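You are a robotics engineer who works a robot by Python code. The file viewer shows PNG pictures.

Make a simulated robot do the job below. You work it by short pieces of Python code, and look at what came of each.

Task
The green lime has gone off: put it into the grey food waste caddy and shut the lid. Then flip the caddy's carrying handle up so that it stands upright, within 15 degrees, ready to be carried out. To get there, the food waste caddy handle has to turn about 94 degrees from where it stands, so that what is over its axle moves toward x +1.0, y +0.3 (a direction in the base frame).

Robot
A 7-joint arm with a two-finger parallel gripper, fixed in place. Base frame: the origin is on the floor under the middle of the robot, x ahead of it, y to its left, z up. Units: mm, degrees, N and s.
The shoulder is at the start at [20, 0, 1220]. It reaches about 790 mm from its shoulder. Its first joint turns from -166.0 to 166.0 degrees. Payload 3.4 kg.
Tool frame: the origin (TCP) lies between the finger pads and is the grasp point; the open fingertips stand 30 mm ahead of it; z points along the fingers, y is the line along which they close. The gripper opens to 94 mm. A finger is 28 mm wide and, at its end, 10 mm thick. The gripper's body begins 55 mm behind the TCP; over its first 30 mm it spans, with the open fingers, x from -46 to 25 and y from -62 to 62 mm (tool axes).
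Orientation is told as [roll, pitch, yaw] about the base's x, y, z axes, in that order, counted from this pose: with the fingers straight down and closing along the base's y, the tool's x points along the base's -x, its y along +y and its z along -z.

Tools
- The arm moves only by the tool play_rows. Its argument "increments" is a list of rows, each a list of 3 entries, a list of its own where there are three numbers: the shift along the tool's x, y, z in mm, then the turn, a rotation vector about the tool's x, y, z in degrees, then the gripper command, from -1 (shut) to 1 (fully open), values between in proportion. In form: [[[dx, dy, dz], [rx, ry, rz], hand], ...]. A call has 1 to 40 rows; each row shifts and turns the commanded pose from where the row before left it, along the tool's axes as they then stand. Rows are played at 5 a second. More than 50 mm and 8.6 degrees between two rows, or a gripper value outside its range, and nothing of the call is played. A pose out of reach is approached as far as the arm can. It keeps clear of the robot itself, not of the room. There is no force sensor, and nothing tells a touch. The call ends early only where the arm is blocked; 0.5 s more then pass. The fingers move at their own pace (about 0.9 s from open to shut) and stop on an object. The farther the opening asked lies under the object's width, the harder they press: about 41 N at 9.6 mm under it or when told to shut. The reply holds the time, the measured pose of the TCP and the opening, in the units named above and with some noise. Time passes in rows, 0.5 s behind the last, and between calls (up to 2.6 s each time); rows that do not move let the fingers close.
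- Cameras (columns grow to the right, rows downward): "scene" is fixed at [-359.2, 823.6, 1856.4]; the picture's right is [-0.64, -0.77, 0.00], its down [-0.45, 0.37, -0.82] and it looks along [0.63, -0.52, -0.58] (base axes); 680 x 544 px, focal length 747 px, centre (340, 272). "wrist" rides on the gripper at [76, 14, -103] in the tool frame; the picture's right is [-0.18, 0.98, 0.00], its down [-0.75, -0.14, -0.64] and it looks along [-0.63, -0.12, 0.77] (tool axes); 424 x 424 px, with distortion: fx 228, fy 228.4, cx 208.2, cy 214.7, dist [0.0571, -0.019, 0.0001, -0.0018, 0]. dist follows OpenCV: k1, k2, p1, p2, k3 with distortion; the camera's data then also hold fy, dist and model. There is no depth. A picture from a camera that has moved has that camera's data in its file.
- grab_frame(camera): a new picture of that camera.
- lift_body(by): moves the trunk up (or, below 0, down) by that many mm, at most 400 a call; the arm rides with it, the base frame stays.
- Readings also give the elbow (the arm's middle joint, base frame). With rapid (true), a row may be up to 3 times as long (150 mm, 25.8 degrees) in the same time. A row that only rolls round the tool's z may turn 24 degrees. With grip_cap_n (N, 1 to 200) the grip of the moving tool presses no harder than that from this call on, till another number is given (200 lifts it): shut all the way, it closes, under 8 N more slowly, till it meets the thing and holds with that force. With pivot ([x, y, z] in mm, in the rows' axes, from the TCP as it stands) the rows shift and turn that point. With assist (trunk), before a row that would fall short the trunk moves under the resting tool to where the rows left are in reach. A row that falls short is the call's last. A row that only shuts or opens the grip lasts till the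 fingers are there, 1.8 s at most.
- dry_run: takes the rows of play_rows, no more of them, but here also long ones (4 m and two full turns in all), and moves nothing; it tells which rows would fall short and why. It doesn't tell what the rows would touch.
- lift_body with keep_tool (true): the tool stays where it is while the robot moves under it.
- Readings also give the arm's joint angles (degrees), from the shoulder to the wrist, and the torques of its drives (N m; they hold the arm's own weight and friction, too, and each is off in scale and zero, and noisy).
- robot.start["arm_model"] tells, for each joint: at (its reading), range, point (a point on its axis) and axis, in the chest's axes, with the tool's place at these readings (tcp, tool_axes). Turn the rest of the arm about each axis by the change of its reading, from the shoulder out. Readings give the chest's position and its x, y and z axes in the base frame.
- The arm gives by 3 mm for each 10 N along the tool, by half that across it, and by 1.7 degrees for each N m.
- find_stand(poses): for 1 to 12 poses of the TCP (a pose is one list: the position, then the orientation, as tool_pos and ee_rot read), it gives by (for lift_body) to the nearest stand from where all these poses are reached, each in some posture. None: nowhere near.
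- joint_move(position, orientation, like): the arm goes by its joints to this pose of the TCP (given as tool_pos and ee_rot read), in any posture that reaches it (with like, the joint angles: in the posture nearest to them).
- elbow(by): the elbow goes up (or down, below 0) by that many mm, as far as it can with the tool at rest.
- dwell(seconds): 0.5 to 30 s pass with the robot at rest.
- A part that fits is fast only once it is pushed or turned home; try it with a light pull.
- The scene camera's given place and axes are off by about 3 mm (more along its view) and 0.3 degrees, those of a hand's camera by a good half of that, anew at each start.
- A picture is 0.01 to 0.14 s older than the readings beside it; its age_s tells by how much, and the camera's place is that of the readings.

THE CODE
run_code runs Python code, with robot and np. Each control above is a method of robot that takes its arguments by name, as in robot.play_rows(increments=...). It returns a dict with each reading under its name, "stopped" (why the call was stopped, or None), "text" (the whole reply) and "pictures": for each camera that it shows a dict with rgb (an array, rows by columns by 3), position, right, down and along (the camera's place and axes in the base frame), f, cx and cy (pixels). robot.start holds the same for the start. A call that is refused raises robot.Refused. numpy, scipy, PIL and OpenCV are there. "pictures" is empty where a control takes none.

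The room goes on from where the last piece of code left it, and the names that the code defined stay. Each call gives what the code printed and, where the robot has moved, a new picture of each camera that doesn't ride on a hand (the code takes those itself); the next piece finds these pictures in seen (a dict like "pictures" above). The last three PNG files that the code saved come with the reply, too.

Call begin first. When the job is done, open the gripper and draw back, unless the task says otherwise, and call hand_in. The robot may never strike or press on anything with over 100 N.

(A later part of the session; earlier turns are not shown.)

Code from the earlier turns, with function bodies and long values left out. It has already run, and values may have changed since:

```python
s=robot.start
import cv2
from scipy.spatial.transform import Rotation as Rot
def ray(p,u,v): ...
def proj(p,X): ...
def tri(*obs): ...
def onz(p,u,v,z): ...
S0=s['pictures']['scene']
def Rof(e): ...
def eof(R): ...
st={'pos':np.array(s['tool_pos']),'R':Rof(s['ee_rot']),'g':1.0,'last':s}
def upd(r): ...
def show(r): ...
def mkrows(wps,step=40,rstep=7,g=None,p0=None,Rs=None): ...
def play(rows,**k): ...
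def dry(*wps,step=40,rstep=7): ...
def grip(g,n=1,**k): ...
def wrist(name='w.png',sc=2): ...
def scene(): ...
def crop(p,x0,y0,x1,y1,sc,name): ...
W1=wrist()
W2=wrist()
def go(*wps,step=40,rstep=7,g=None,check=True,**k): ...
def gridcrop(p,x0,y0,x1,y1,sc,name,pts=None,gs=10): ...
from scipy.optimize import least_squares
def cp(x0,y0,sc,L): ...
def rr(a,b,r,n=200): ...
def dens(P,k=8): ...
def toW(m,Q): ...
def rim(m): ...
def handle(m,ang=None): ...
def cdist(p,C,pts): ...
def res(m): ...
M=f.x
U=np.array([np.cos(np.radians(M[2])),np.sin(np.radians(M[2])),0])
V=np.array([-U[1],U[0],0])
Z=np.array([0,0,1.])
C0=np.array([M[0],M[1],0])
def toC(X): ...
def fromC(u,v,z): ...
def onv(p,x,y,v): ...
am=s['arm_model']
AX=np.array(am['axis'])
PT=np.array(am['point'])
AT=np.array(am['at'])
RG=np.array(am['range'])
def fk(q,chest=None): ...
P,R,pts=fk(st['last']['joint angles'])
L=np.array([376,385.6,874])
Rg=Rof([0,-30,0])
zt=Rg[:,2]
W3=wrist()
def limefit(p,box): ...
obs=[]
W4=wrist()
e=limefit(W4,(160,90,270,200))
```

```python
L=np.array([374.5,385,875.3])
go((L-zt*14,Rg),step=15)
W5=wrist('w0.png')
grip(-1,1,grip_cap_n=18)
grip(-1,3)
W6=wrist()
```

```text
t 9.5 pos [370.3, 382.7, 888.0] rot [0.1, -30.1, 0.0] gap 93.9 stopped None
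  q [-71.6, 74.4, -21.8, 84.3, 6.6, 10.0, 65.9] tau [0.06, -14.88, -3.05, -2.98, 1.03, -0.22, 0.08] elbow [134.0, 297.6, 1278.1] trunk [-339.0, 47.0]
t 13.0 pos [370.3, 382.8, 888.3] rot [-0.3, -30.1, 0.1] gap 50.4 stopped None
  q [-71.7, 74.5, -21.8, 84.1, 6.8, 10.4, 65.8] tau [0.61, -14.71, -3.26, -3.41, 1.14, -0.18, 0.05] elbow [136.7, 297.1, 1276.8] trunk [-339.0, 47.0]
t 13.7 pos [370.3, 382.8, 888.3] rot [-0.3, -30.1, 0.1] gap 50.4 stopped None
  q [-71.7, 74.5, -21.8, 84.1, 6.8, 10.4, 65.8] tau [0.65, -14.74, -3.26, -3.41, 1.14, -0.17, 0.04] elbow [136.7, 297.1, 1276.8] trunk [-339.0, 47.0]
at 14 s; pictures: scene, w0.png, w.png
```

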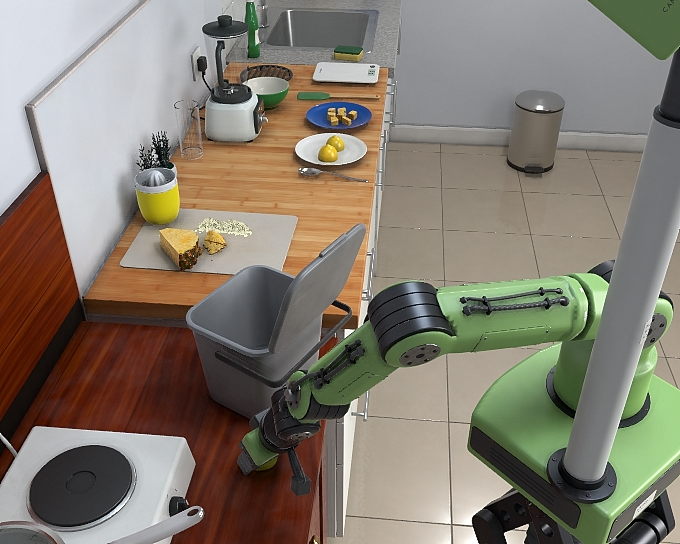

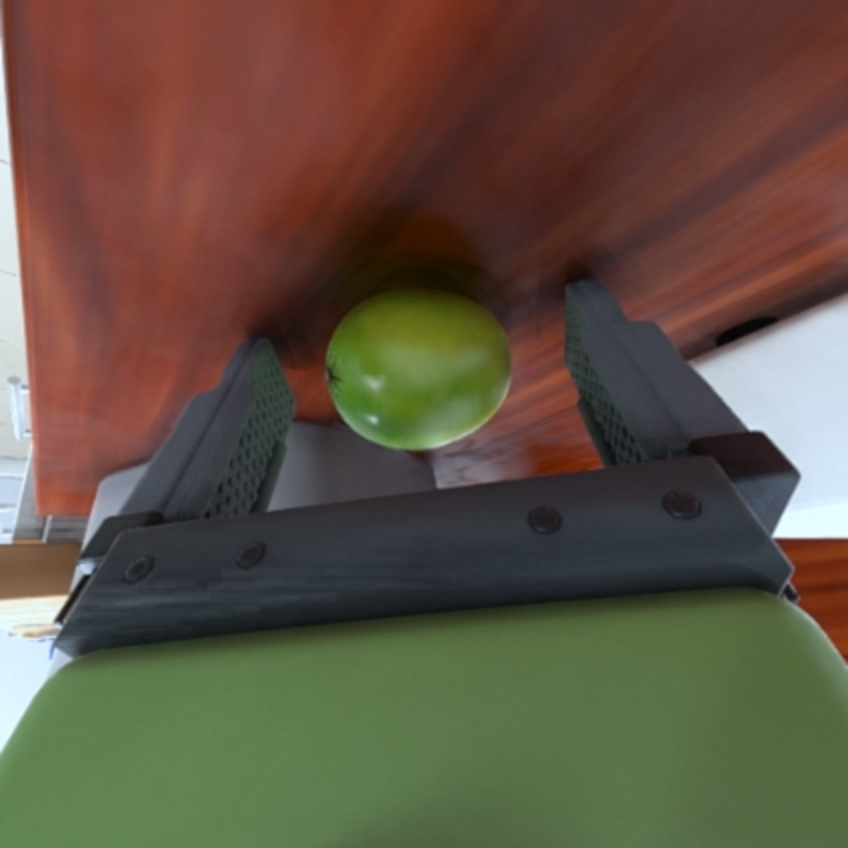

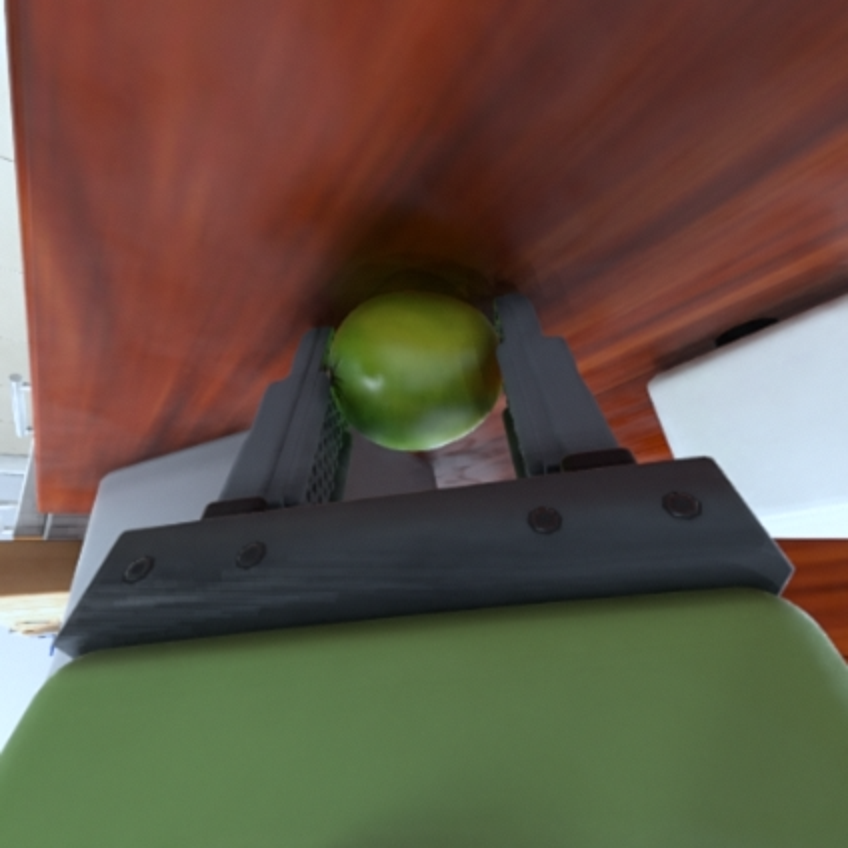

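```python
P=st['pos'].copy()
go((P+[-5,0,25],Rg),(L-zt*170+[0,5,0],Rg),([290,400,1150],Rg),step=30)
W7=wrist()
```

```text
t 16.5 pos [288.4, 400.5, 1149.4] rot [-0.2, -30.1, 0.1] gap 50.4 stopped None
  q [-87.0, 37.8, -25.8, 95.1, 15.1, 36.8, 57.1] tau [1.0, -11.93, -2.39, -5.34, 0.91, -0.32, 0.07] elbow [46.9, 223.5, 1454.2] trunk [-339.0, 47.0]
at 17 s; pictures: scene, w.png
```

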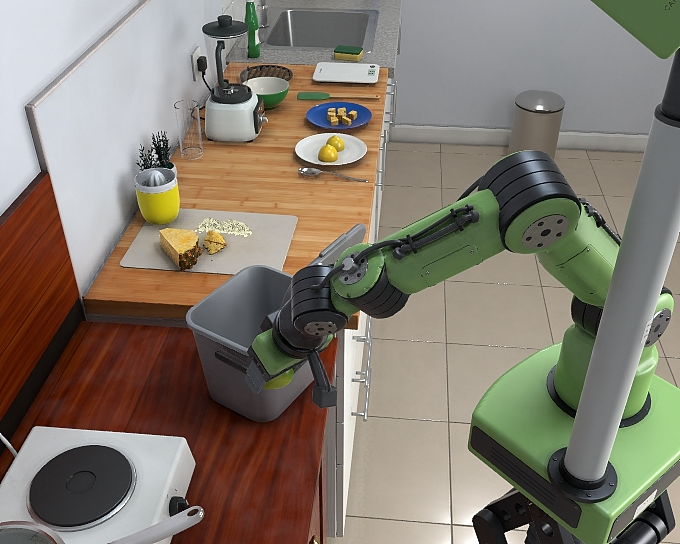

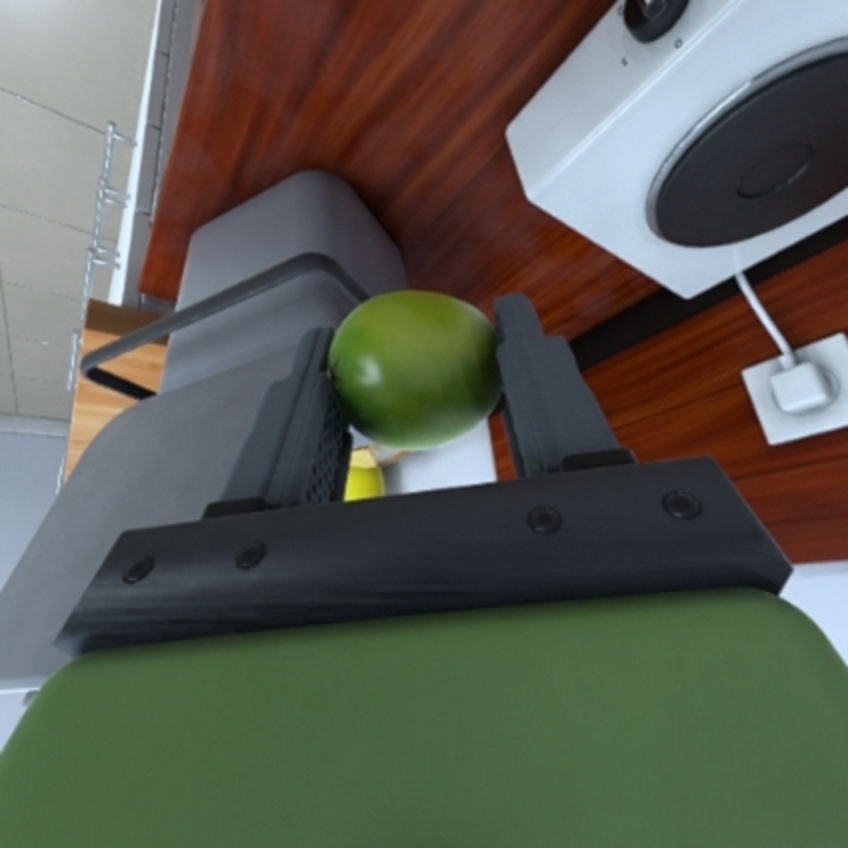

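```python
r=robot.lift_body(by=46);upd(r);show(r);print(r['chest position'])
def fkfull(q,chest=None):
    chest=np.array(st['last']['chest position']) if chest is None else np.array(chest)
    R=np.eye(3);t=np.zeros(3);pts=[];axs=[]
    for i in range(7):
        pts.append(R@PT[i]+t+chest);a=AX[i]/np.linalg.norm(AX[i]);axs.append(R@a)
        Ri=Rot.from_rotvec(a*np.radians(q[i]-AT[i])).as_matrix()
        t=t+R@(PT[i]-Ri@PT[i]);R=R@Ri
    return R@np.array(am['tcp'])+t+chest,R@np.array(am['tool_axes']).T,np.array(pts),np.array(axs)
def ik(P,R,q0,q3=None,chest=None):
    def f(q):
        p,r_,_,_=fkfull(q,chest)
        e=np.r_[p-P,np.degrees(Rot.from_matrix(r_@R.T).as_rotvec())*3,(q-q0)*0.01]
        return e if q3 is None else np.r_[e,(q[2]-q3)*0.2]
    o=least_squares(f,np.clip(q0,RG[:,0]+.1,RG[:,1]-.1),bounds=(RG[:,0],RG[:,1]))
    return o.x,np.linalg.norm(o.fun[:6])
def lidpts(ang):
    P=rr(99,109,44)[::3];g=np.array([(a,b) for a in np.arange(-80,81,20) for b in np.arange(-80,81,20)])
    P=np.r_[P,g,[(105,b) for b in range(-35,36,10)]];a=np.radians(ang);out=[]
    for th in (-4,10):
        l=P[:,0]+97
        out.append(np.c_[-97+l*np.cos(a)-th*np.sin(a),P[:,1],1043+l*np.sin(a)+th*np.cos(a)])
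    return toW(M,np.concatenate(out))
def segd(X,A,B):
    D=B-A;t=np.clip((X-A)@D/(D@D),0,1);return np.linalg.norm(X-A-t[:,None]*D,axis=1)
def boxd(Y,lo,hi): return np.linalg.norm(np.maximum(0,np.maximum(np.array(lo)-Y,Y-np.array(hi))),axis=1)
def cyld(X,c,a,r,h):
    Y=X-c;z=Y@a;rr_=np.linalg.norm(Y-z[:,None]*a,axis=1);return np.hypot(np.maximum(0,rr_-r),np.maximum(0,np.abs(z)-h))
def clear(q,X,gap=55,chest=None):
    P,R,pt,ax=fkfull(q,chest);Y=(X-P)@R
    d={'fing':boxd(Y,(-14,-gap/2-22,-55),(14,gap/2+22,30)),'body':boxd(Y,(-46,-65,-135),(30,65,-55)),'cam':boxd(Y,(30,-12,-150),(105,40,-78)),
       'l7':segd(X,pt[6],pt[5])-45,'j6':cyld(X,pt[5],ax[5],45,55),'j5':cyld(X,pt[4],ax[4],48,60),'fore':segd(X,pt[3],pt[4])-52,'elb':cyld(X,pt[3],ax[3],58,62),'upper':segd(X,pt[1],pt[3])-52}
    return {k:int(v.min()) for k,v in d.items()}
def Rdir(z,xh):
    z=np.array(z,float);z/=np.linalg.norm(z);x=np.array(xh,float);x=x-z*(x@z);x/=np.linalg.norm(x);return np.c_[x,np.cross(z,x),z]
OBS=np.r_[lidpts(108),rim(M),handle(M)]
q=np.array(st['last']['joint angles'])
for (u,v,z,tilt) in [(0,20,1100,20),(0,20,1060,20),(0,20,1040,20),(0,20,1040,15),(0,20,1020,15),(-10,20,1020,12),(10,20,1040,25),(0,30,1040,20)]:
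    R=Rdir(U*np.sin(np.radians(tilt))-Z*np.cos(np.radians(tilt)),V)
    qq,e=ik(fromC(u,v,z),R,np.array([-28,60,0,50,0,50,100.]),q3=0)
    print((u,v,z,tilt),qq.round(0),round(e,1),clear(qq,OBS,70))
```

```text
t 17.7 pos [288.9, 400.6, 1192.2] rot [-0.2, -30.1, 0.1] gap 50.4 stopped None
  q [-87.7, 37.9, -27.2, 95.3, 13.9, 36.9, 57.5] tau [0.05, -12.35, -2.83, -5.88, 1.04, -0.18, 0.0] elbow [45.2, 218.7, 1498.6] trunk [-385.0, 1.0]
[0.4, 3.4, 1262.0]
(0, 20, 1100, 20) [-32.  57.  -0.  68.   6.  36. 100.] 0.0 {'fing': 46, 'body': 36, 'cam': 88, 'l7': 54, 'j6': 50, 'j5': 31, 'fore': 48, 'elb': 158, 'upper': 167}
(0, 20, 1060, 20) [-32.  61.  -0.  68.   6.  31. 100.] 0.0 {'fing': 33, 'body': 23, 'cam': 76, 'l7': 41, 'j6': 32, 'j5': 3, 'fore': 16, 'elb': 134, 'upper': 143}
(0, 20, 1040, 20) [-32.  63.  -0.  68.   6.  29. 101.] 0.0 {'fing': 28, 'body': 17, 'cam': 68, 'l7': 35, 'j6': 26, 'j5': 0, 'fore': 1, 'elb': 121, 'upper': 130}
(0, 20, 1040, 15) [-31.  66.  -0.  61.   5.  39. 100.] 0.0 {'fing': 31, 'body': 25, 'cam': 71, 'l7': 49, 'j6': 44, 'j5': 0, 'fore': 7, 'elb': 107, 'upper': 116}
(0, 20, 1020, 15) [-31.  68.  -0.  60.   4.  37. 100.] 0.0 {'fing': 26, 'body': 19, 'cam': 51, 'l7': 43, 'j6': 38, 'j5': 0, 'fore': -6, 'elb': 94, 'upper': 104}
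(-10, 20, 1020, 12) [-31.  68.  -0.  60.   4.  40. 101.] 0.0 {'fing': 19, 'body': 13, 'cam': 52, 'l7': 41, 'j6': 39, 'j5': 0, 'fore': -4, 'elb': 96, 'upper': 105}
(10, 20, 1040, 25) [-32.  63.  -0.  71.   7.  22. 101.] 0.0 {'fing': 21, 'body': 17, 'cam': 64, 'l7': 27, 'j6': 19, 'j5': 0, 'fore': -4, 'elb': 122, 'upper': 132}
(0, 30, 1040, 20) [-33.  64.  -0.  67.   6.  30. 101.] 0.0 {'fing': 28, 'body': 17, 'cam': 68, 'l7': 36, 'j6': 25, 'j5': 0, 'fore': 1, 'elb': 118, 'upper': 129}
at 18 s; pictures: scene
```

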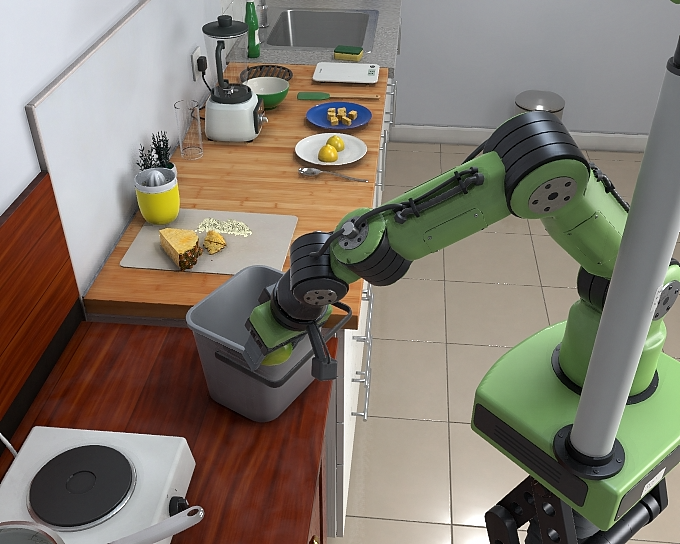

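```python
def Rt(tu,tv,xh=V): return Rdir(U*np.tan(np.radians(tu))+V*np.tan(np.radians(tv))-Z,xh)
for (u,v,z,tu,tv) in [(10,0,1040,10,0),(0,0,1040,5,0),(0,0,1030,5,0),(0,-20,1030,5,5),(10,0,1030,8,0),(10,-20,1030,5,0),(0,-20,1030,0,0),(0,30,1030,10,-15),(0,30,1040,10,0),(10,10,1050,10,0)]:
    R=Rt(tu,tv)
    qq,e=ik(fromC(u,v,z),R,np.array([-28,60,0,50,0,50,100.]),q3=0)
    print((u,v,z,tu,tv),qq.round(0),round(e,1),clear(qq,OBS,70))
print(clear(np.array(st['last']['joint angles']),OBS),toC(st['pos']))
```

```text
(10, 0, 1040, 10, 0) [-28.  71.  -0.  48.   3.  52.  98.] 0.0 {'fing': 27, 'body': 41, 'cam': 73, 'l7': 70, 'j6': 73, 'j5': 5, 'fore': 7, 'elb': 81, 'upper': 88}
(0, 0, 1040, 5, 0) [-28.  73.  -0.  42.   2.  60.  99.] 0.0 {'fing': 35, 'body': 36, 'cam': 75, 'l7': 72, 'j6': 81, 'j5': 6, 'fore': 4, 'elb': 71, 'upper': 77}
(0, 0, 1030, 5, 0) [-28.  74.  -0.  42.   2.  59.  99.] 0.0 {'fing': 34, 'body': 34, 'cam': 65, 'l7': 69, 'j6': 78, 'j5': 5, 'fore': -3, 'elb': 65, 'upper': 72}
(0, -20, 1030, 5, 5) [-23.  73.   0.  45.  -8.  56. 102.] 0.0 {'fing': 34, 'body': 33, 'cam': 79, 'l7': 70, 'j6': 76, 'j5': 7, 'fore': 5, 'elb': 72, 'upper': 81}
(10, 0, 1030, 8, 0) [-28.  74.  -0.  42.   3.  56.  98.] 0.0 {'fing': 29, 'body': 39, 'cam': 64, 'l7': 72, 'j6': 77, 'j5': 5, 'fore': -3, 'elb': 66, 'upper': 72}
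(10, -20, 1030, 5, 0) [-26.  77.  -0.  35.   2.  63.  97.] 0.0 {'fing': 29, 'body': 43, 'cam': 68, 'l7': 79, 'j6': 89, 'j5': 13, 'fore': -9, 'elb': 54, 'upper': 60}
(0, -20, 1030, 0, 0) [-25.  82.  -0.  24.   0.  74.  98.] 0.0 {'fing': 35, 'body': 40, 'cam': 69, 'l7': 81, 'j6': 96, 'j5': 17, 'fore': -23, 'elb': 38, 'upper': 45}
(0, 30, 1030, 10, -15) [-41.  84.  -4.  25.  33.  65.  84.] 0.2 {'fing': 31, 'body': 26, 'cam': 45, 'l7': 57, 'j6': 63, 'j5': 0, 'fore': -33, 'elb': 36, 'upper': 60}
(0, 30, 1040, 10, 0) [-32.  70.  -0.  50.   4.  50. 101.] 0.0 {'fing': 33, 'body': 31, 'cam': 73, 'l7': 61, 'j6': 61, 'j5': 2, 'fore': 7, 'elb': 85, 'upper': 95}
(10, 10, 1050, 10, 0) [-29.  71.  -0.  46.   3.  53.  99.] 0.0 {'fing': 25, 'body': 43, 'cam': 83, 'l7': 74, 'j6': 75, 'j5': 10, 'fore': 13, 'elb': 84, 'upper': 91}
{'fing': 50, 'body': 75, 'cam': 153, 'l7': 141, 'j6': 183, 'j5': 222, 'fore': 242, 'elb': 339, 'upper': 337} [-197.98730294  199.97868158 1192.2       ]
at 18 s; pictures: none, as the robot has not moved
```

```python
def simpath(wps,X,gap=55,step=30,q3=None,verbose=True,every=1):
    P=st['pos'].copy();R=st['R'].copy();q=np.array(st['last']['joint angles']);worst={}
    for i,row in enumerate(mkrows(wps,step,7)):
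        P=P+R@np.array(row[0]);R=R@Rot.from_rotvec(np.radians(row[1])).as_matrix()
        q,e=ik(P,R,q,q3);c=clear(q,X,gap);k=min(c,key=c.get)
        if verbose and i%every==0: print(i,toC(P).round(0),q.round(0),round(e,1),k,c[k])
wps=[(fromC(-195,190,1295),Rt(30,0,-U+V)),(fromC(-80,80,1295),Rt(30,0)),(fromC(-10,20,1230),Rt(22,0)),(fromC(0,0,1140),Rt(12,0))]
simpath(wps,OBS);dry(*wps,step=30)
```

```text
0 [-197.  198. 1209.] [-87.  36. -27.  94.  14.  38.  62.] 0.0 fing 49
1 [-197.  197. 1226.] [-86.  33. -26.  94.  14.  39.  66.] 0.0 fing 51
2 [-196.  195. 1244.] [-85.  31. -26.  94.  15.  40.  70.] 0.0 fing 54
3 [-196.  193. 1261.] [-85.  29. -25.  93.  15.  41.  74.] 0.0 fing 60
4 [-195.  192. 1278.] [-84.  26. -24.  93.  15.  42.  78.] 0.0 fing 68
5 [-195.  190. 1295.] [-84.  24. -24.  92.  16.  43.  82.] 0.0 fing 77
6 [-176.  172. 1295.] [-79.  24. -24.  92.  14.  42.  87.] 0.0 fing 58
7 [-157.  153. 1295.] [-75.  25. -23.  91.  11.  41.  91.] 0.0 fing 43
8 [-137.  135. 1295.] [-70.  25. -23.  90.   9.  41.  96.] 0.0 fing 29
9 [-118.  117. 1295.] [-65.  26. -22.  89.   7.  41. 101.] 0.0 fing 23
10 [ -99.   98. 1295.] [-60.  27. -21.  86.   5.  41. 106.] 0.0 fing 32
11 [ -80.   80. 1295.] [-55.  29. -20.  84.   3.  41. 111.] 0.0 fing 46
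12 [ -62.   65. 1279.] [-51.  32. -19.  80.  -1.  42. 110.] 0.0 fing 53
13 [ -45.   50. 1263.] [-46.  36. -17.  76.  -4.  44. 110.] 0.0 body 54
14 [ -27.   35. 1246.] [-42.  40. -16.  71.  -7.  46. 109.] 0.0 body 57
15 [ -10.   20. 1230.] [-37.  44. -14.  65.  -9.  49. 109.] 0.0 body 67
16 [  -7.   15. 1208.] [-36.  47. -13.  63. -10.  50. 109.] 0.0 body 64
17 [  -5.   10. 1185.] [-34.  51. -12.  61. -10.  52. 109.] 0.0 body 63
18 [  -2.    5. 1163.] [-32.  54. -11.  58. -11.  54. 109.] 0.0 body 61
19 [   0.   -0. 1140.] [-31.  58. -10.  54. -11.  56. 109.] 0.0 body 59
every row is in reach
at 18 s; pictures: scene
```

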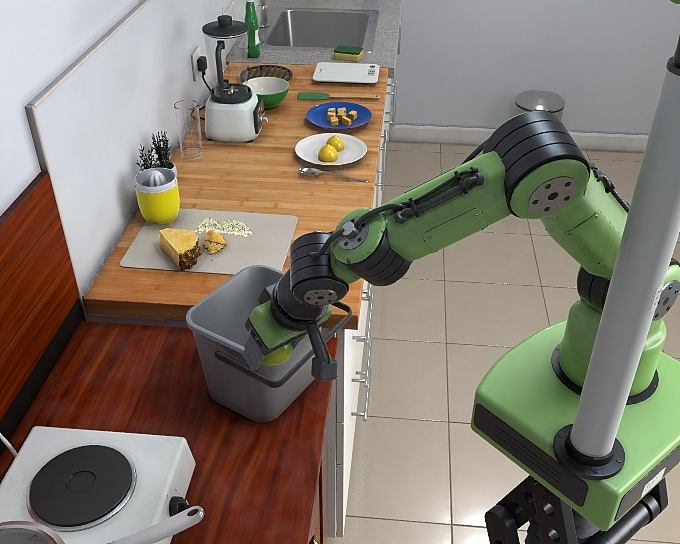

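```python
wps=[(fromC(-195,190,1315),Rt(30,0,-U+V)),(fromC(-80,80,1315),Rt(30,0)),(fromC(-10,20,1240),Rt(22,0))]
go(*wps,step=30)
print(clear(np.array(st['last']['joint angles']),OBS),toC(st['pos']))
W8=wrist()
```

```text
t 21.4 pos [522.6, 286.8, 1241.8] rot [22.1, 0.3, -72.5] gap 50.4 stopped None
  q [-35.8, 43.3, -10.9, 63.8, -5.5, 51.4, 106.7] tau [0.6, -14.04, -0.78, -7.29, 0.32, -0.31, 0.04] elbow [223.7, 138.0, 1475.0] trunk [-385.0, 1.0]
{'fing': 88, 'body': 73, 'cam': 130, 'l7': 118, 'j6': 158, 'j5': 148, 'fore': 167, 'elb': 238, 'upper': 242} [  -9.37602114   21.11584482 1241.8       ]
at 21 s; pictures: scene, w.png
```

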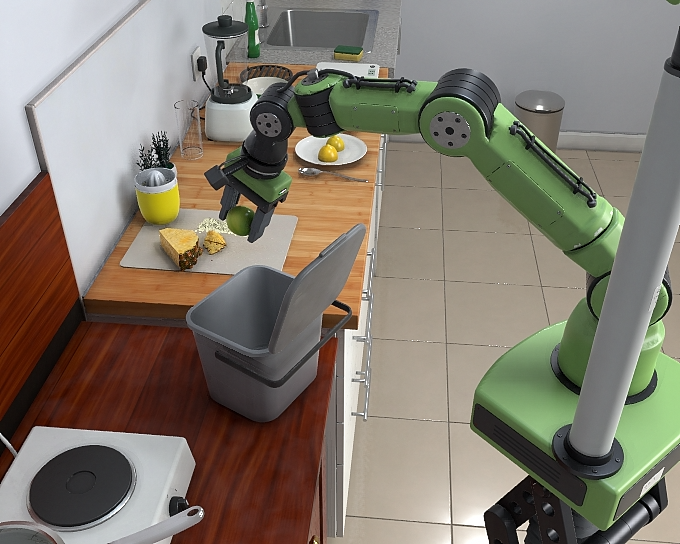

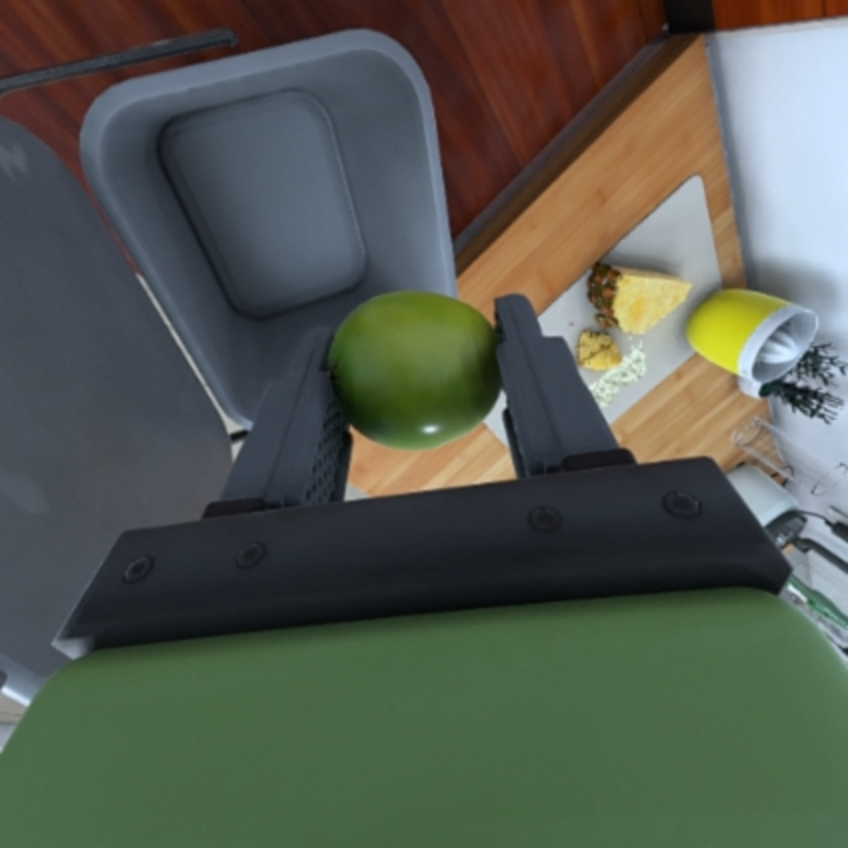

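```python
go((fromC(0,0,1110),Rt(10,0)),step=25)
r=robot.elbow(by=30);upd(r);show(r)
print(clear(np.array(st['last']['joint angles']),OBS),toC(st['pos']))
W9=wrist();S=scene()
gridcrop(W8,0,0,280,260,4,'a.png',[(rim(M),'red'),(handle(M),'cyan'),(lidpts(108),'yellow')])
gridcrop(S,175,130,475,430,4,'b.png')
```

```text
t 23.2 pos [537.6, 268.0, 1108.0] rot [9.8, -0.1, -72.5] gap 50.4 stopped None
  q [-29.6, 61.0, -6.1, 54.1, -6.3, 54.9, 105.1] tau [1.39, -15.92, 0.24, -6.57, 0.04, -0.09, 0.04] elbow [280.4, 144.0, 1387.4] trunk [-385.0, 1.0]
t 23.6 pos [537.9, 268.0, 1107.7] rot [9.8, -0.1, -72.5] gap 50.4 stopped None
  q [-29.6, 61.1, -6.0, 54.0, -6.3, 55.0, 105.1] tau [0.53, -16.54, -0.13, -6.09, 0.08, -0.19, 0.03] elbow [280.4, 144.0, 1387.4] trunk [-385.0, 1.0]
{'fing': 54, 'body': 50, 'cam': 106, 'l7': 81, 'j6': 83, 'j5': 53, 'fore': 64, 'elb': 134, 'upper': 140} [-4.43978698e-01 -1.41743319e+00  1.10770000e+03]
at 24 s; pictures: scene, w.png, a.png, b.png
```

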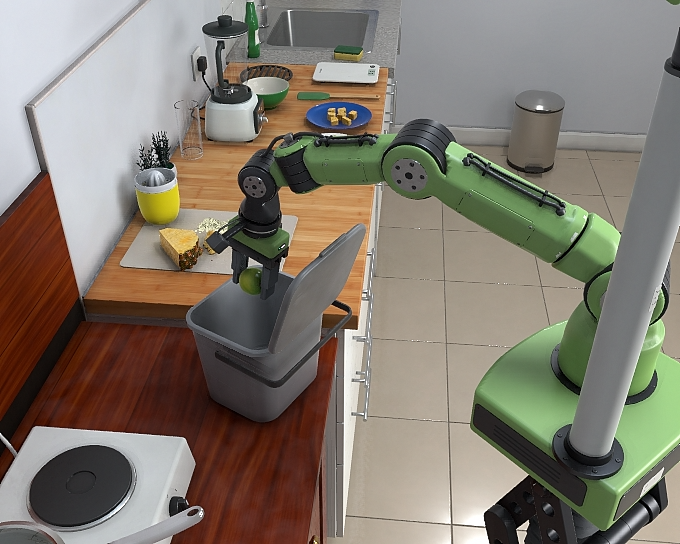

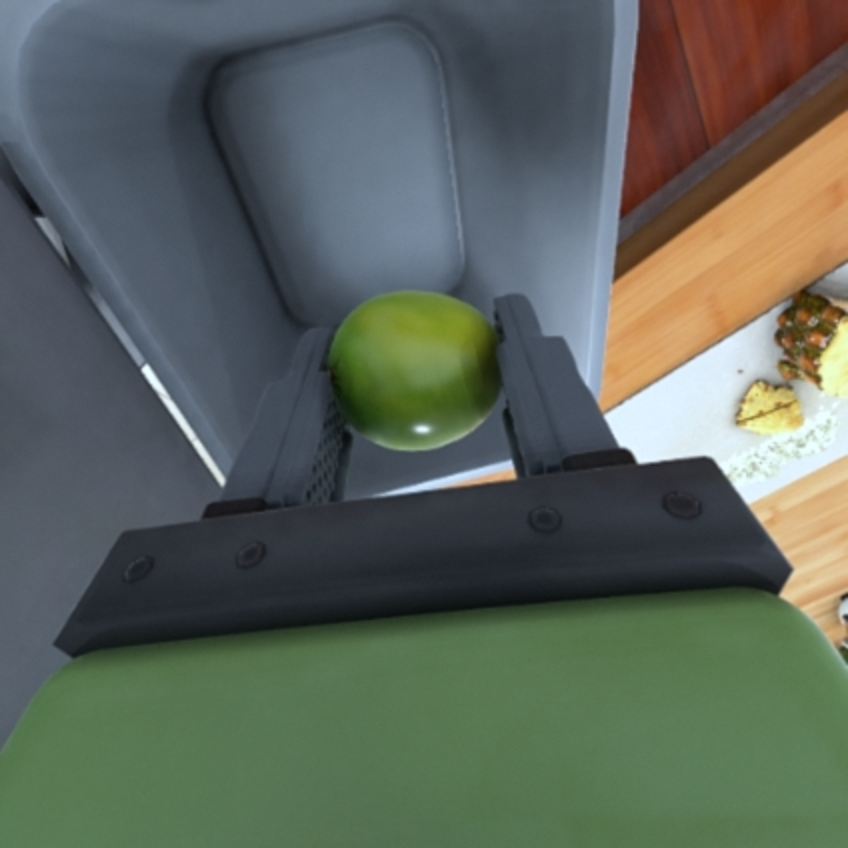

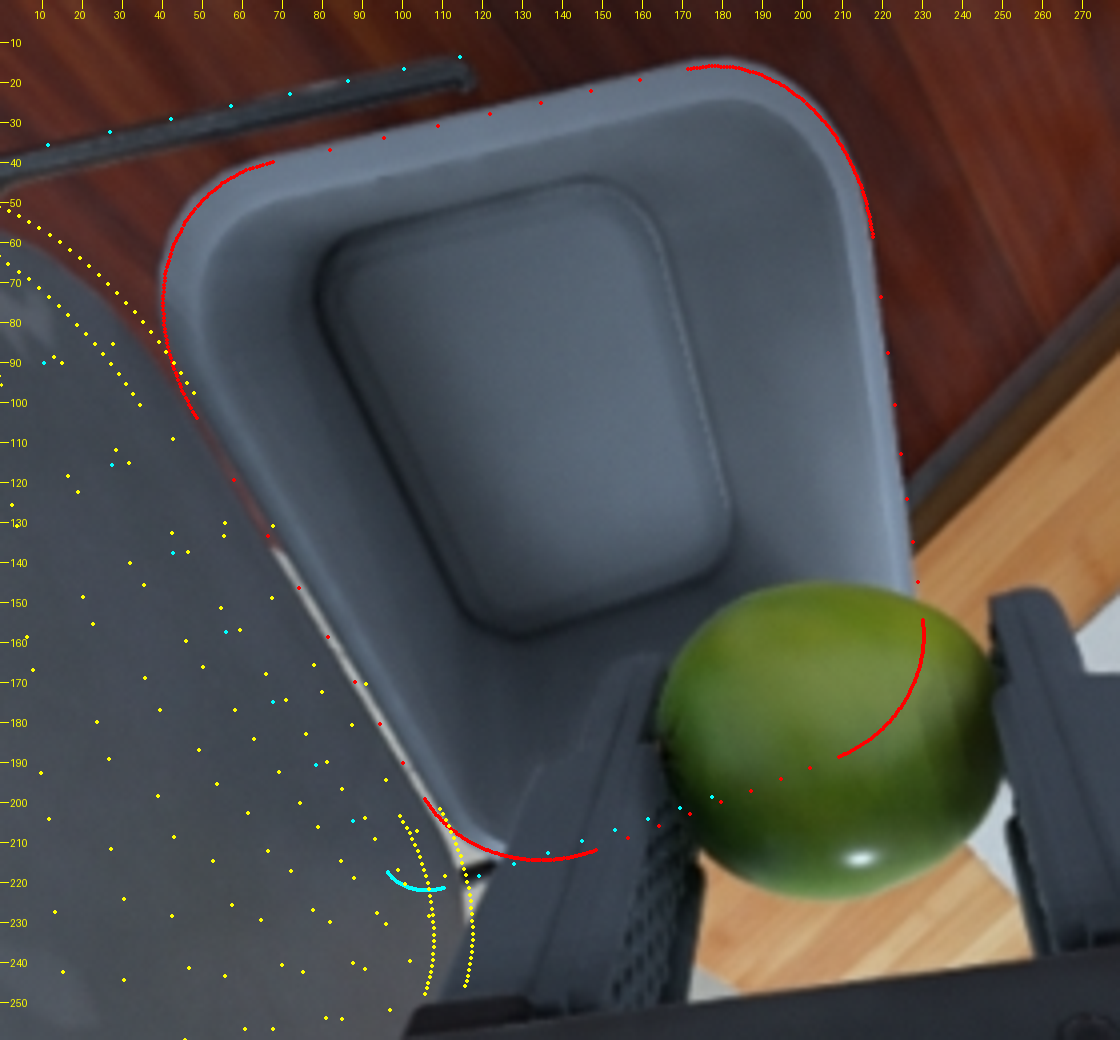

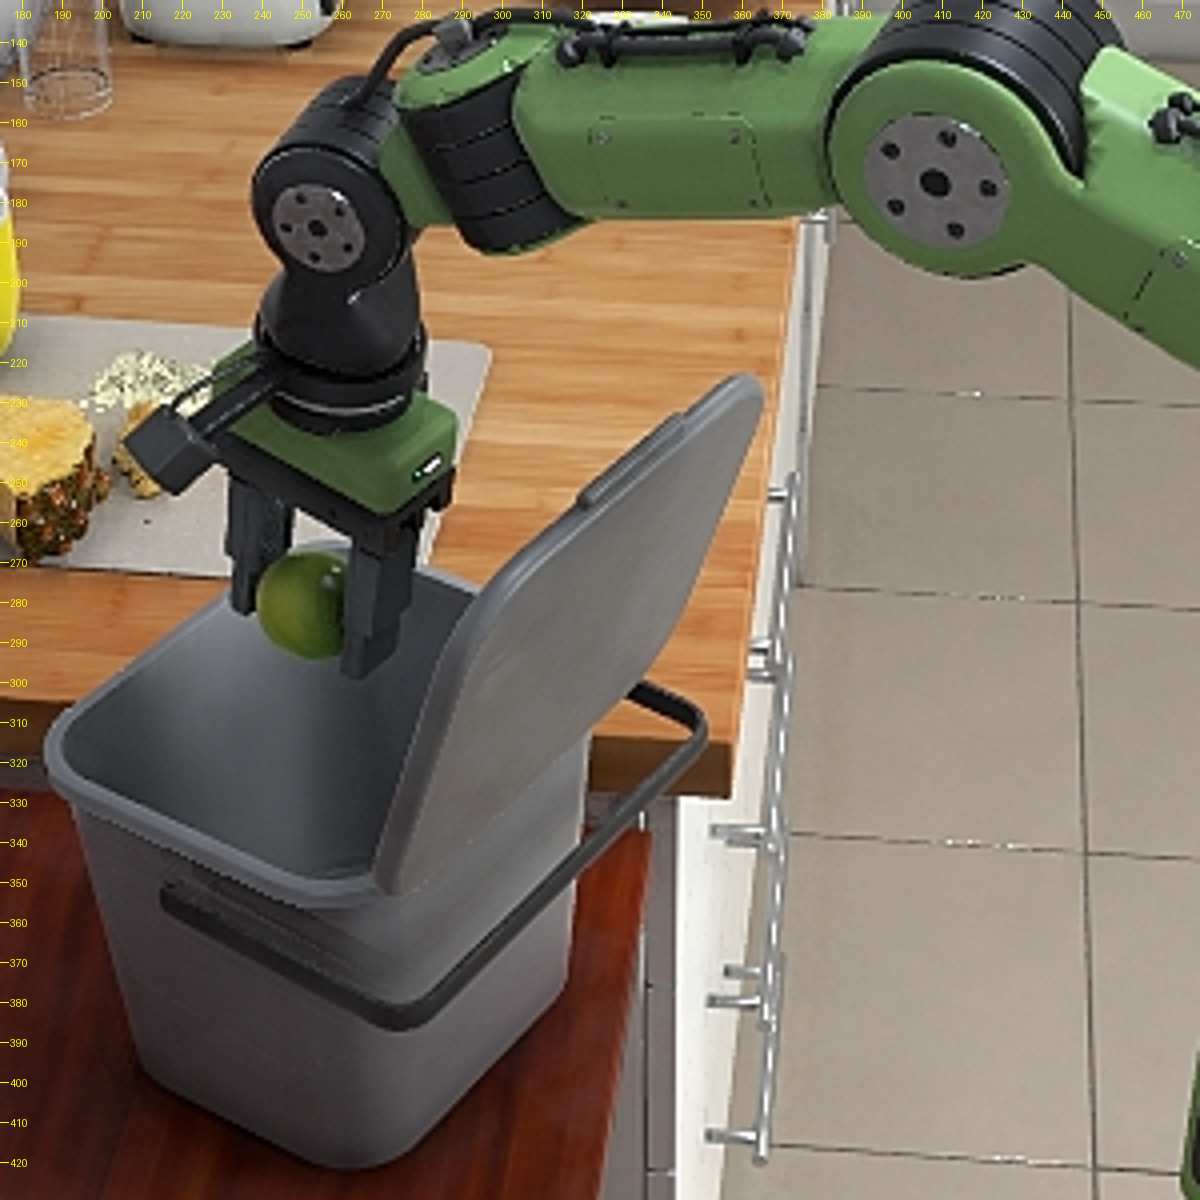

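```python
go((fromC(3,0,1050),Rt(8,0)),step=12)
print(clear(np.array(st['last']['joint angles']),OBS),toC(st['pos']))
S=scene()
P,R,pt,ax=fkfull(st['last']['joint angles']);print(toC(pt).round(0))
gridcrop(S,175,130,475,430,4,'b.png',[(pt,'red'),(np.array([fromC(-158,v,1231) for v in (-30,-15,0,15,30)]),'cyan')])
```

```text
t 25.1 pos [542.0, 270.6, 1049.1] rot [8.2, 0.1, -72.4] gap 50.4 stopped None
  q [-28.9, 69.0, -4.8, 49.5, -5.3, 53.1, 104.6] tau [1.15, -16.91, -0.03, -6.05, 0.04, -0.19, 0.03] elbow [297.3, 151.0, 1345.0] trunk [-385.0, 1.0]
{'fing': 40, 'body': 39, 'cam': 86, 'l7': 71, 'j6': 70, 'j5': 13, 'fore': 18, 'elb': 92, 'upper': 98} [ 4.24845855e+00 -1.72028569e-01  1.04910000e+03]
[[-5.730e+02 -1.000e+02  1.109e+03]
 [-5.730e+02 -1.010e+02  1.263e+03]
 [-4.850e+02 -8.300e+01  1.298e+03]
 [-2.660e+02 -4.200e+01  1.347e+03]
 [-8.800e+01 -1.600e+01  1.289e+03]
 [-2.700e+01 -2.000e+00  1.255e+03]
 [-1.700e+01 -1.000e+00  1.185e+03]]
at 25 s; pictures: scene, b.png
```

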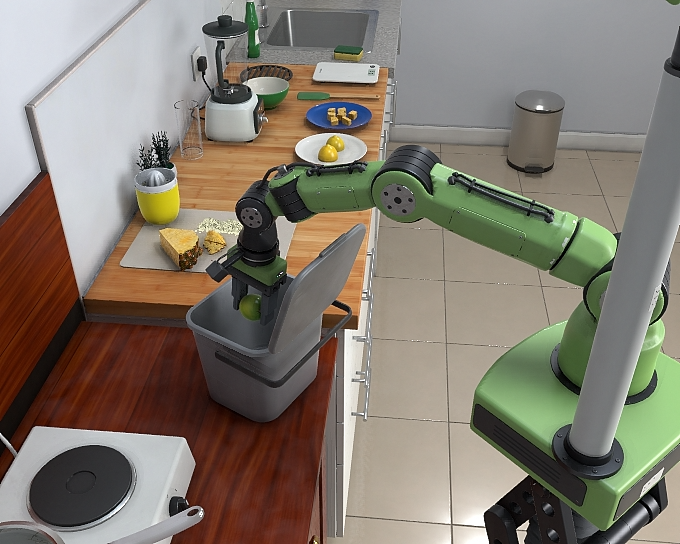

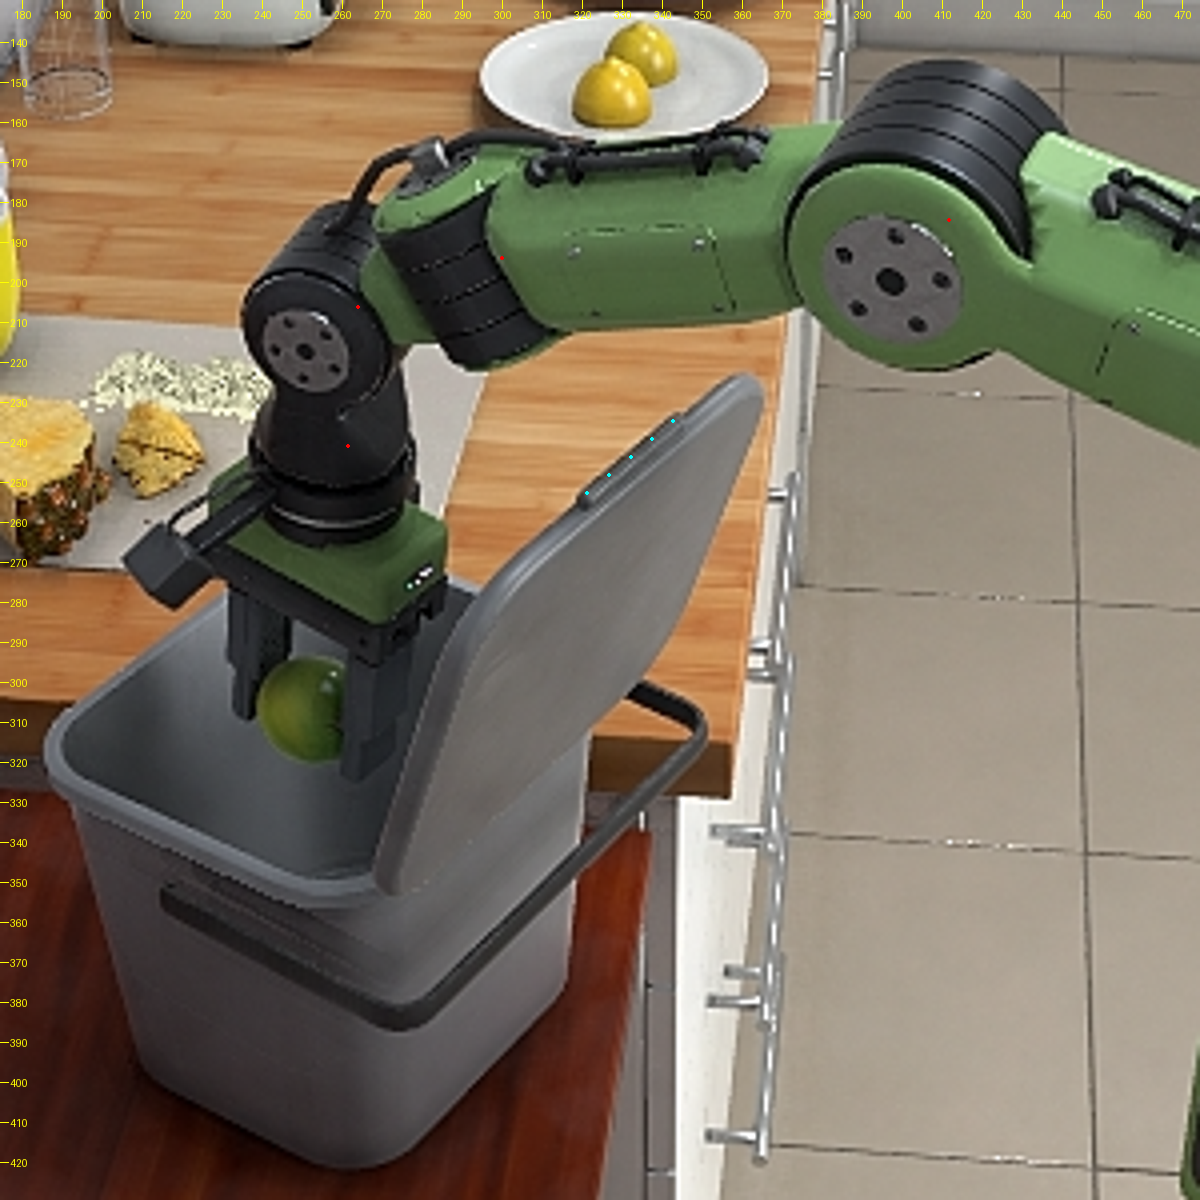

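```python
go((fromC(6,0,1028),Rt(7,0)),step=6)
S=scene();gridcrop(S,175,130,475,430,3,'b.png')
grip(0.5,1);grip(0.5,4)
W10=wrist()
```

```text
t 26.1 pos [543.7, 271.0, 1028.9] rot [7.0, -0.1, -72.6] gap 50.4 stopped None
  q [-28.6, 73.1, -4.2, 44.8, -4.9, 55.1, 104.3] tau [0.18, -17.36, -0.08, -6.12, 0.11, -0.14, 0.04] elbow [298.9, 149.8, 1324.8] trunk [-385.0, 1.0]
t 26.9 pos [542.2, 271.5, 1030.3] rot [6.9, -0.1, -72.6] gap 70.3 stopped None
  q [-28.6, 73.1, -4.2, 44.5, -4.9, 55.3, 104.3] tau [0.78, -16.48, 0.14, -6.22, 0.05, -0.05, 0.06] elbow [300.6, 150.0, 1321.7] trunk [-385.0, 1.0]
t 27.8 pos [542.3, 271.6, 1030.2] rot [6.9, -0.1, -72.6] gap 70.3 stopped None
  q [-28.6, 73.1, -4.2, 44.5, -4.9, 55.4, 104.3] tau [0.75, -16.49, 0.12, -6.09, 0.04, -0.07, 0.04] elbow [300.6, 150.0, 1321.7] trunk [-385.0, 1.0]
at 28 s; pictures: scene, b.png, w.png
```

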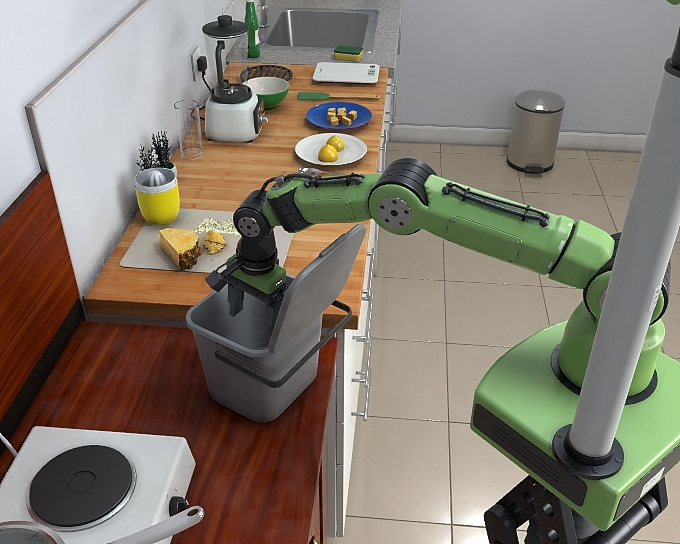

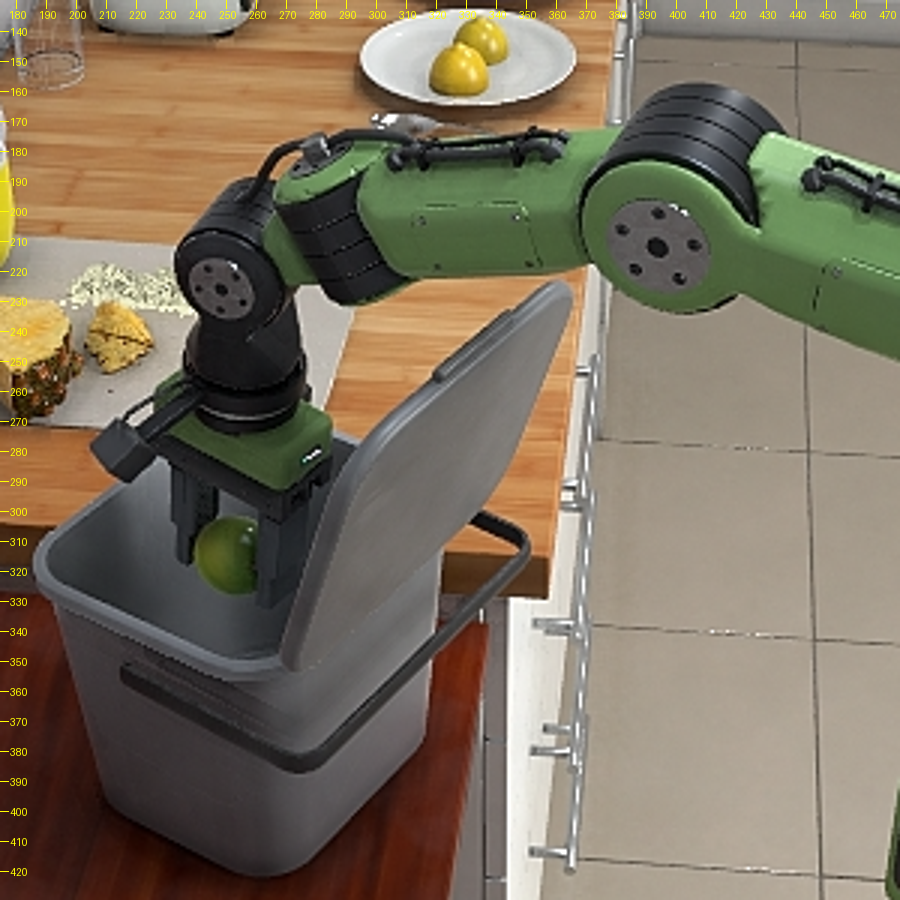

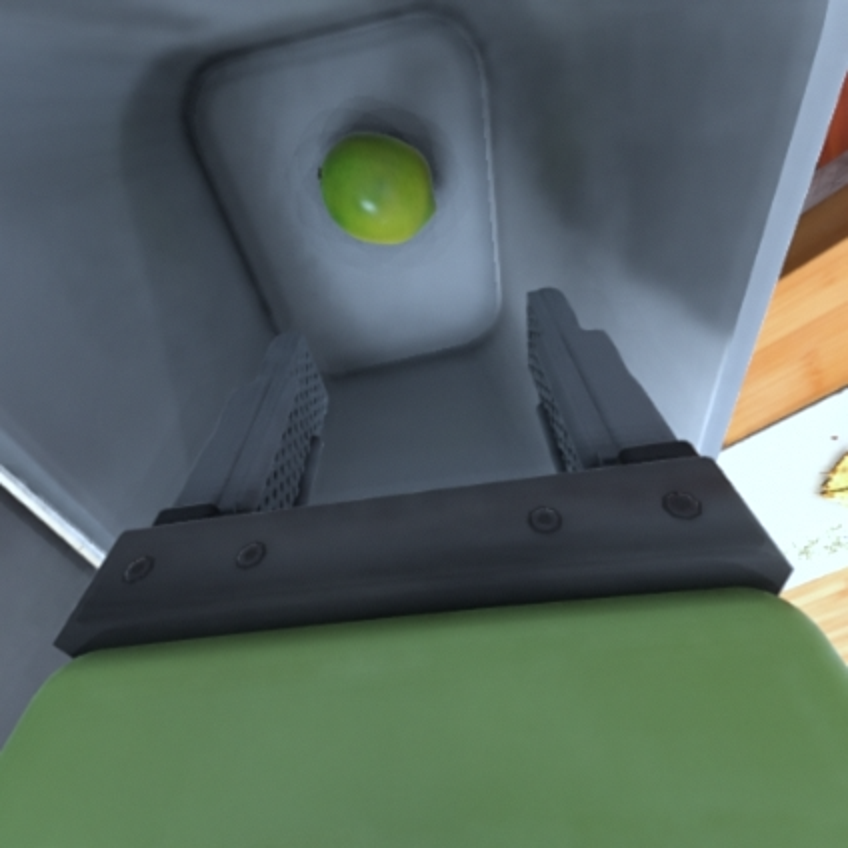

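```python
def Rp(p,yaw=0): # fingers point along +u, p degrees below the horizontal; camera underneath
    a=np.radians(yaw);u=U*np.cos(a)+V*np.sin(a)
    return Rdir(u*np.cos(np.radians(p))-Z*np.sin(np.radians(p)),-Z*np.cos(np.radians(p))-u*np.sin(np.radians(p)))
wps=[(fromC(0,0,1110),Rt(10,0)),(fromC(-10,20,1240),Rt(22,0)),(fromC(-60,40,1325),Rt(32,0)),(fromC(-220,50,1325),Rt(35,0,V-0.6*U)),(fromC(-250,30,1280),Rp(52))]
simpath(wps,OBS,gap=70,every=2);dry(*wps,step=30)
```

```text
0 [   3.    0. 1057.] [-29.  69.  -5.  48.  -5.  55. 104.] 0.0 j5 16
2 [   0.    0. 1110.] [-30.  61.  -5.  53.  -5.  56. 104.] 0.0 fing 48
4 [  -4.    8. 1162.] [-32.  53.  -7.  60.  -4.  53. 105.] 0.0 body 59
6 [  -8.   16. 1214.] [-34.  46.  -8.  63.  -3.  51. 105.] 0.0 body 66
8 [ -22.   25. 1261.] [-38.  39. -10.  69.  -0.  48. 104.] 0.0 body 70
10 [ -47.   35. 1304.] [-43.  30. -12.  77.   3.  45. 104.] 0.0 fing 70
12 [ -87.   42. 1325.] [-49.  22. -13.  88.   8.  40.  99.] 0.0 fing 49
14 [-140.   45. 1325.] [-56.  13. -13. 101.  14.  34.  92.] 0.0 fing 35
16 [-193.   48. 1325.] [-61.   5. -10. 113.  21.  31.  86.] 0.0 fing 60
18 [-223.   48. 1320.] [-64.   1.  -8. 119.  24.  29.  79.] 0.0 fing 73
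20 [-229.   44. 1311.] [-64.   0.  -7. 122.  25.  26.  67.] 0.0 fing 69
22 [-235.   40. 1302.] [-65.  -0.  -7. 126.  25.  23.  56.] 0.0 fing 65
24 [-241.   36. 1293.] [-65.  -1.  -7. 129.  25.  20.  44.] 0.0 fing 62
26 [-247.   32. 1284.] [-65.  -1.  -7. 132.  25.  17.  33.] 0.0 fing 61
every row is in reach
at 28 s; pictures: scene
```

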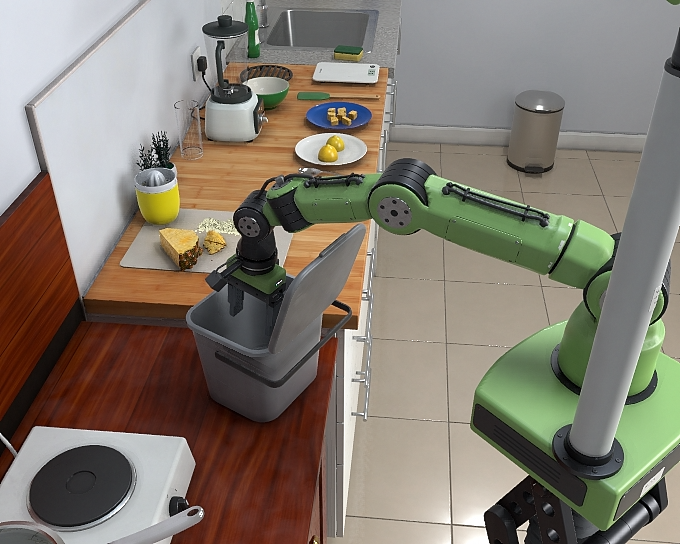

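```python
go(*wps[:2],step=25)
W11=wrist('w0.png')
go(*wps[2:],step=30)
W12=wrist()
```

```text
t 30.6 pos [521.9, 284.2, 1238.4] rot [21.7, 0.2, -72.4] gap 70.3 stopped None
  q [-37.1, 43.5, -14.7, 64.9, -10.0, 50.3, 109.7] tau [0.53, -14.49, -0.85, -6.33, 0.2, -0.37, 0.04] elbow [222.2, 141.5, 1478.2] trunk [-385.0, 1.0]
t 35.6 pos [290.6, 222.3, 1278.7] rot [0.0, -38.4, 17.7] gap 70.3 stopped None
  q [-71.7, -1.3, -13.6, 134.8, 24.7, 13.8, 27.3] tau [1.12, -4.72, 0.39, -6.05, 0.57, -0.54, 0.02] elbow [37.7, 23.0, 1586.3] trunk [-385.0, 1.0]
at 36 s; pictures: scene, w0.png, w.png
```

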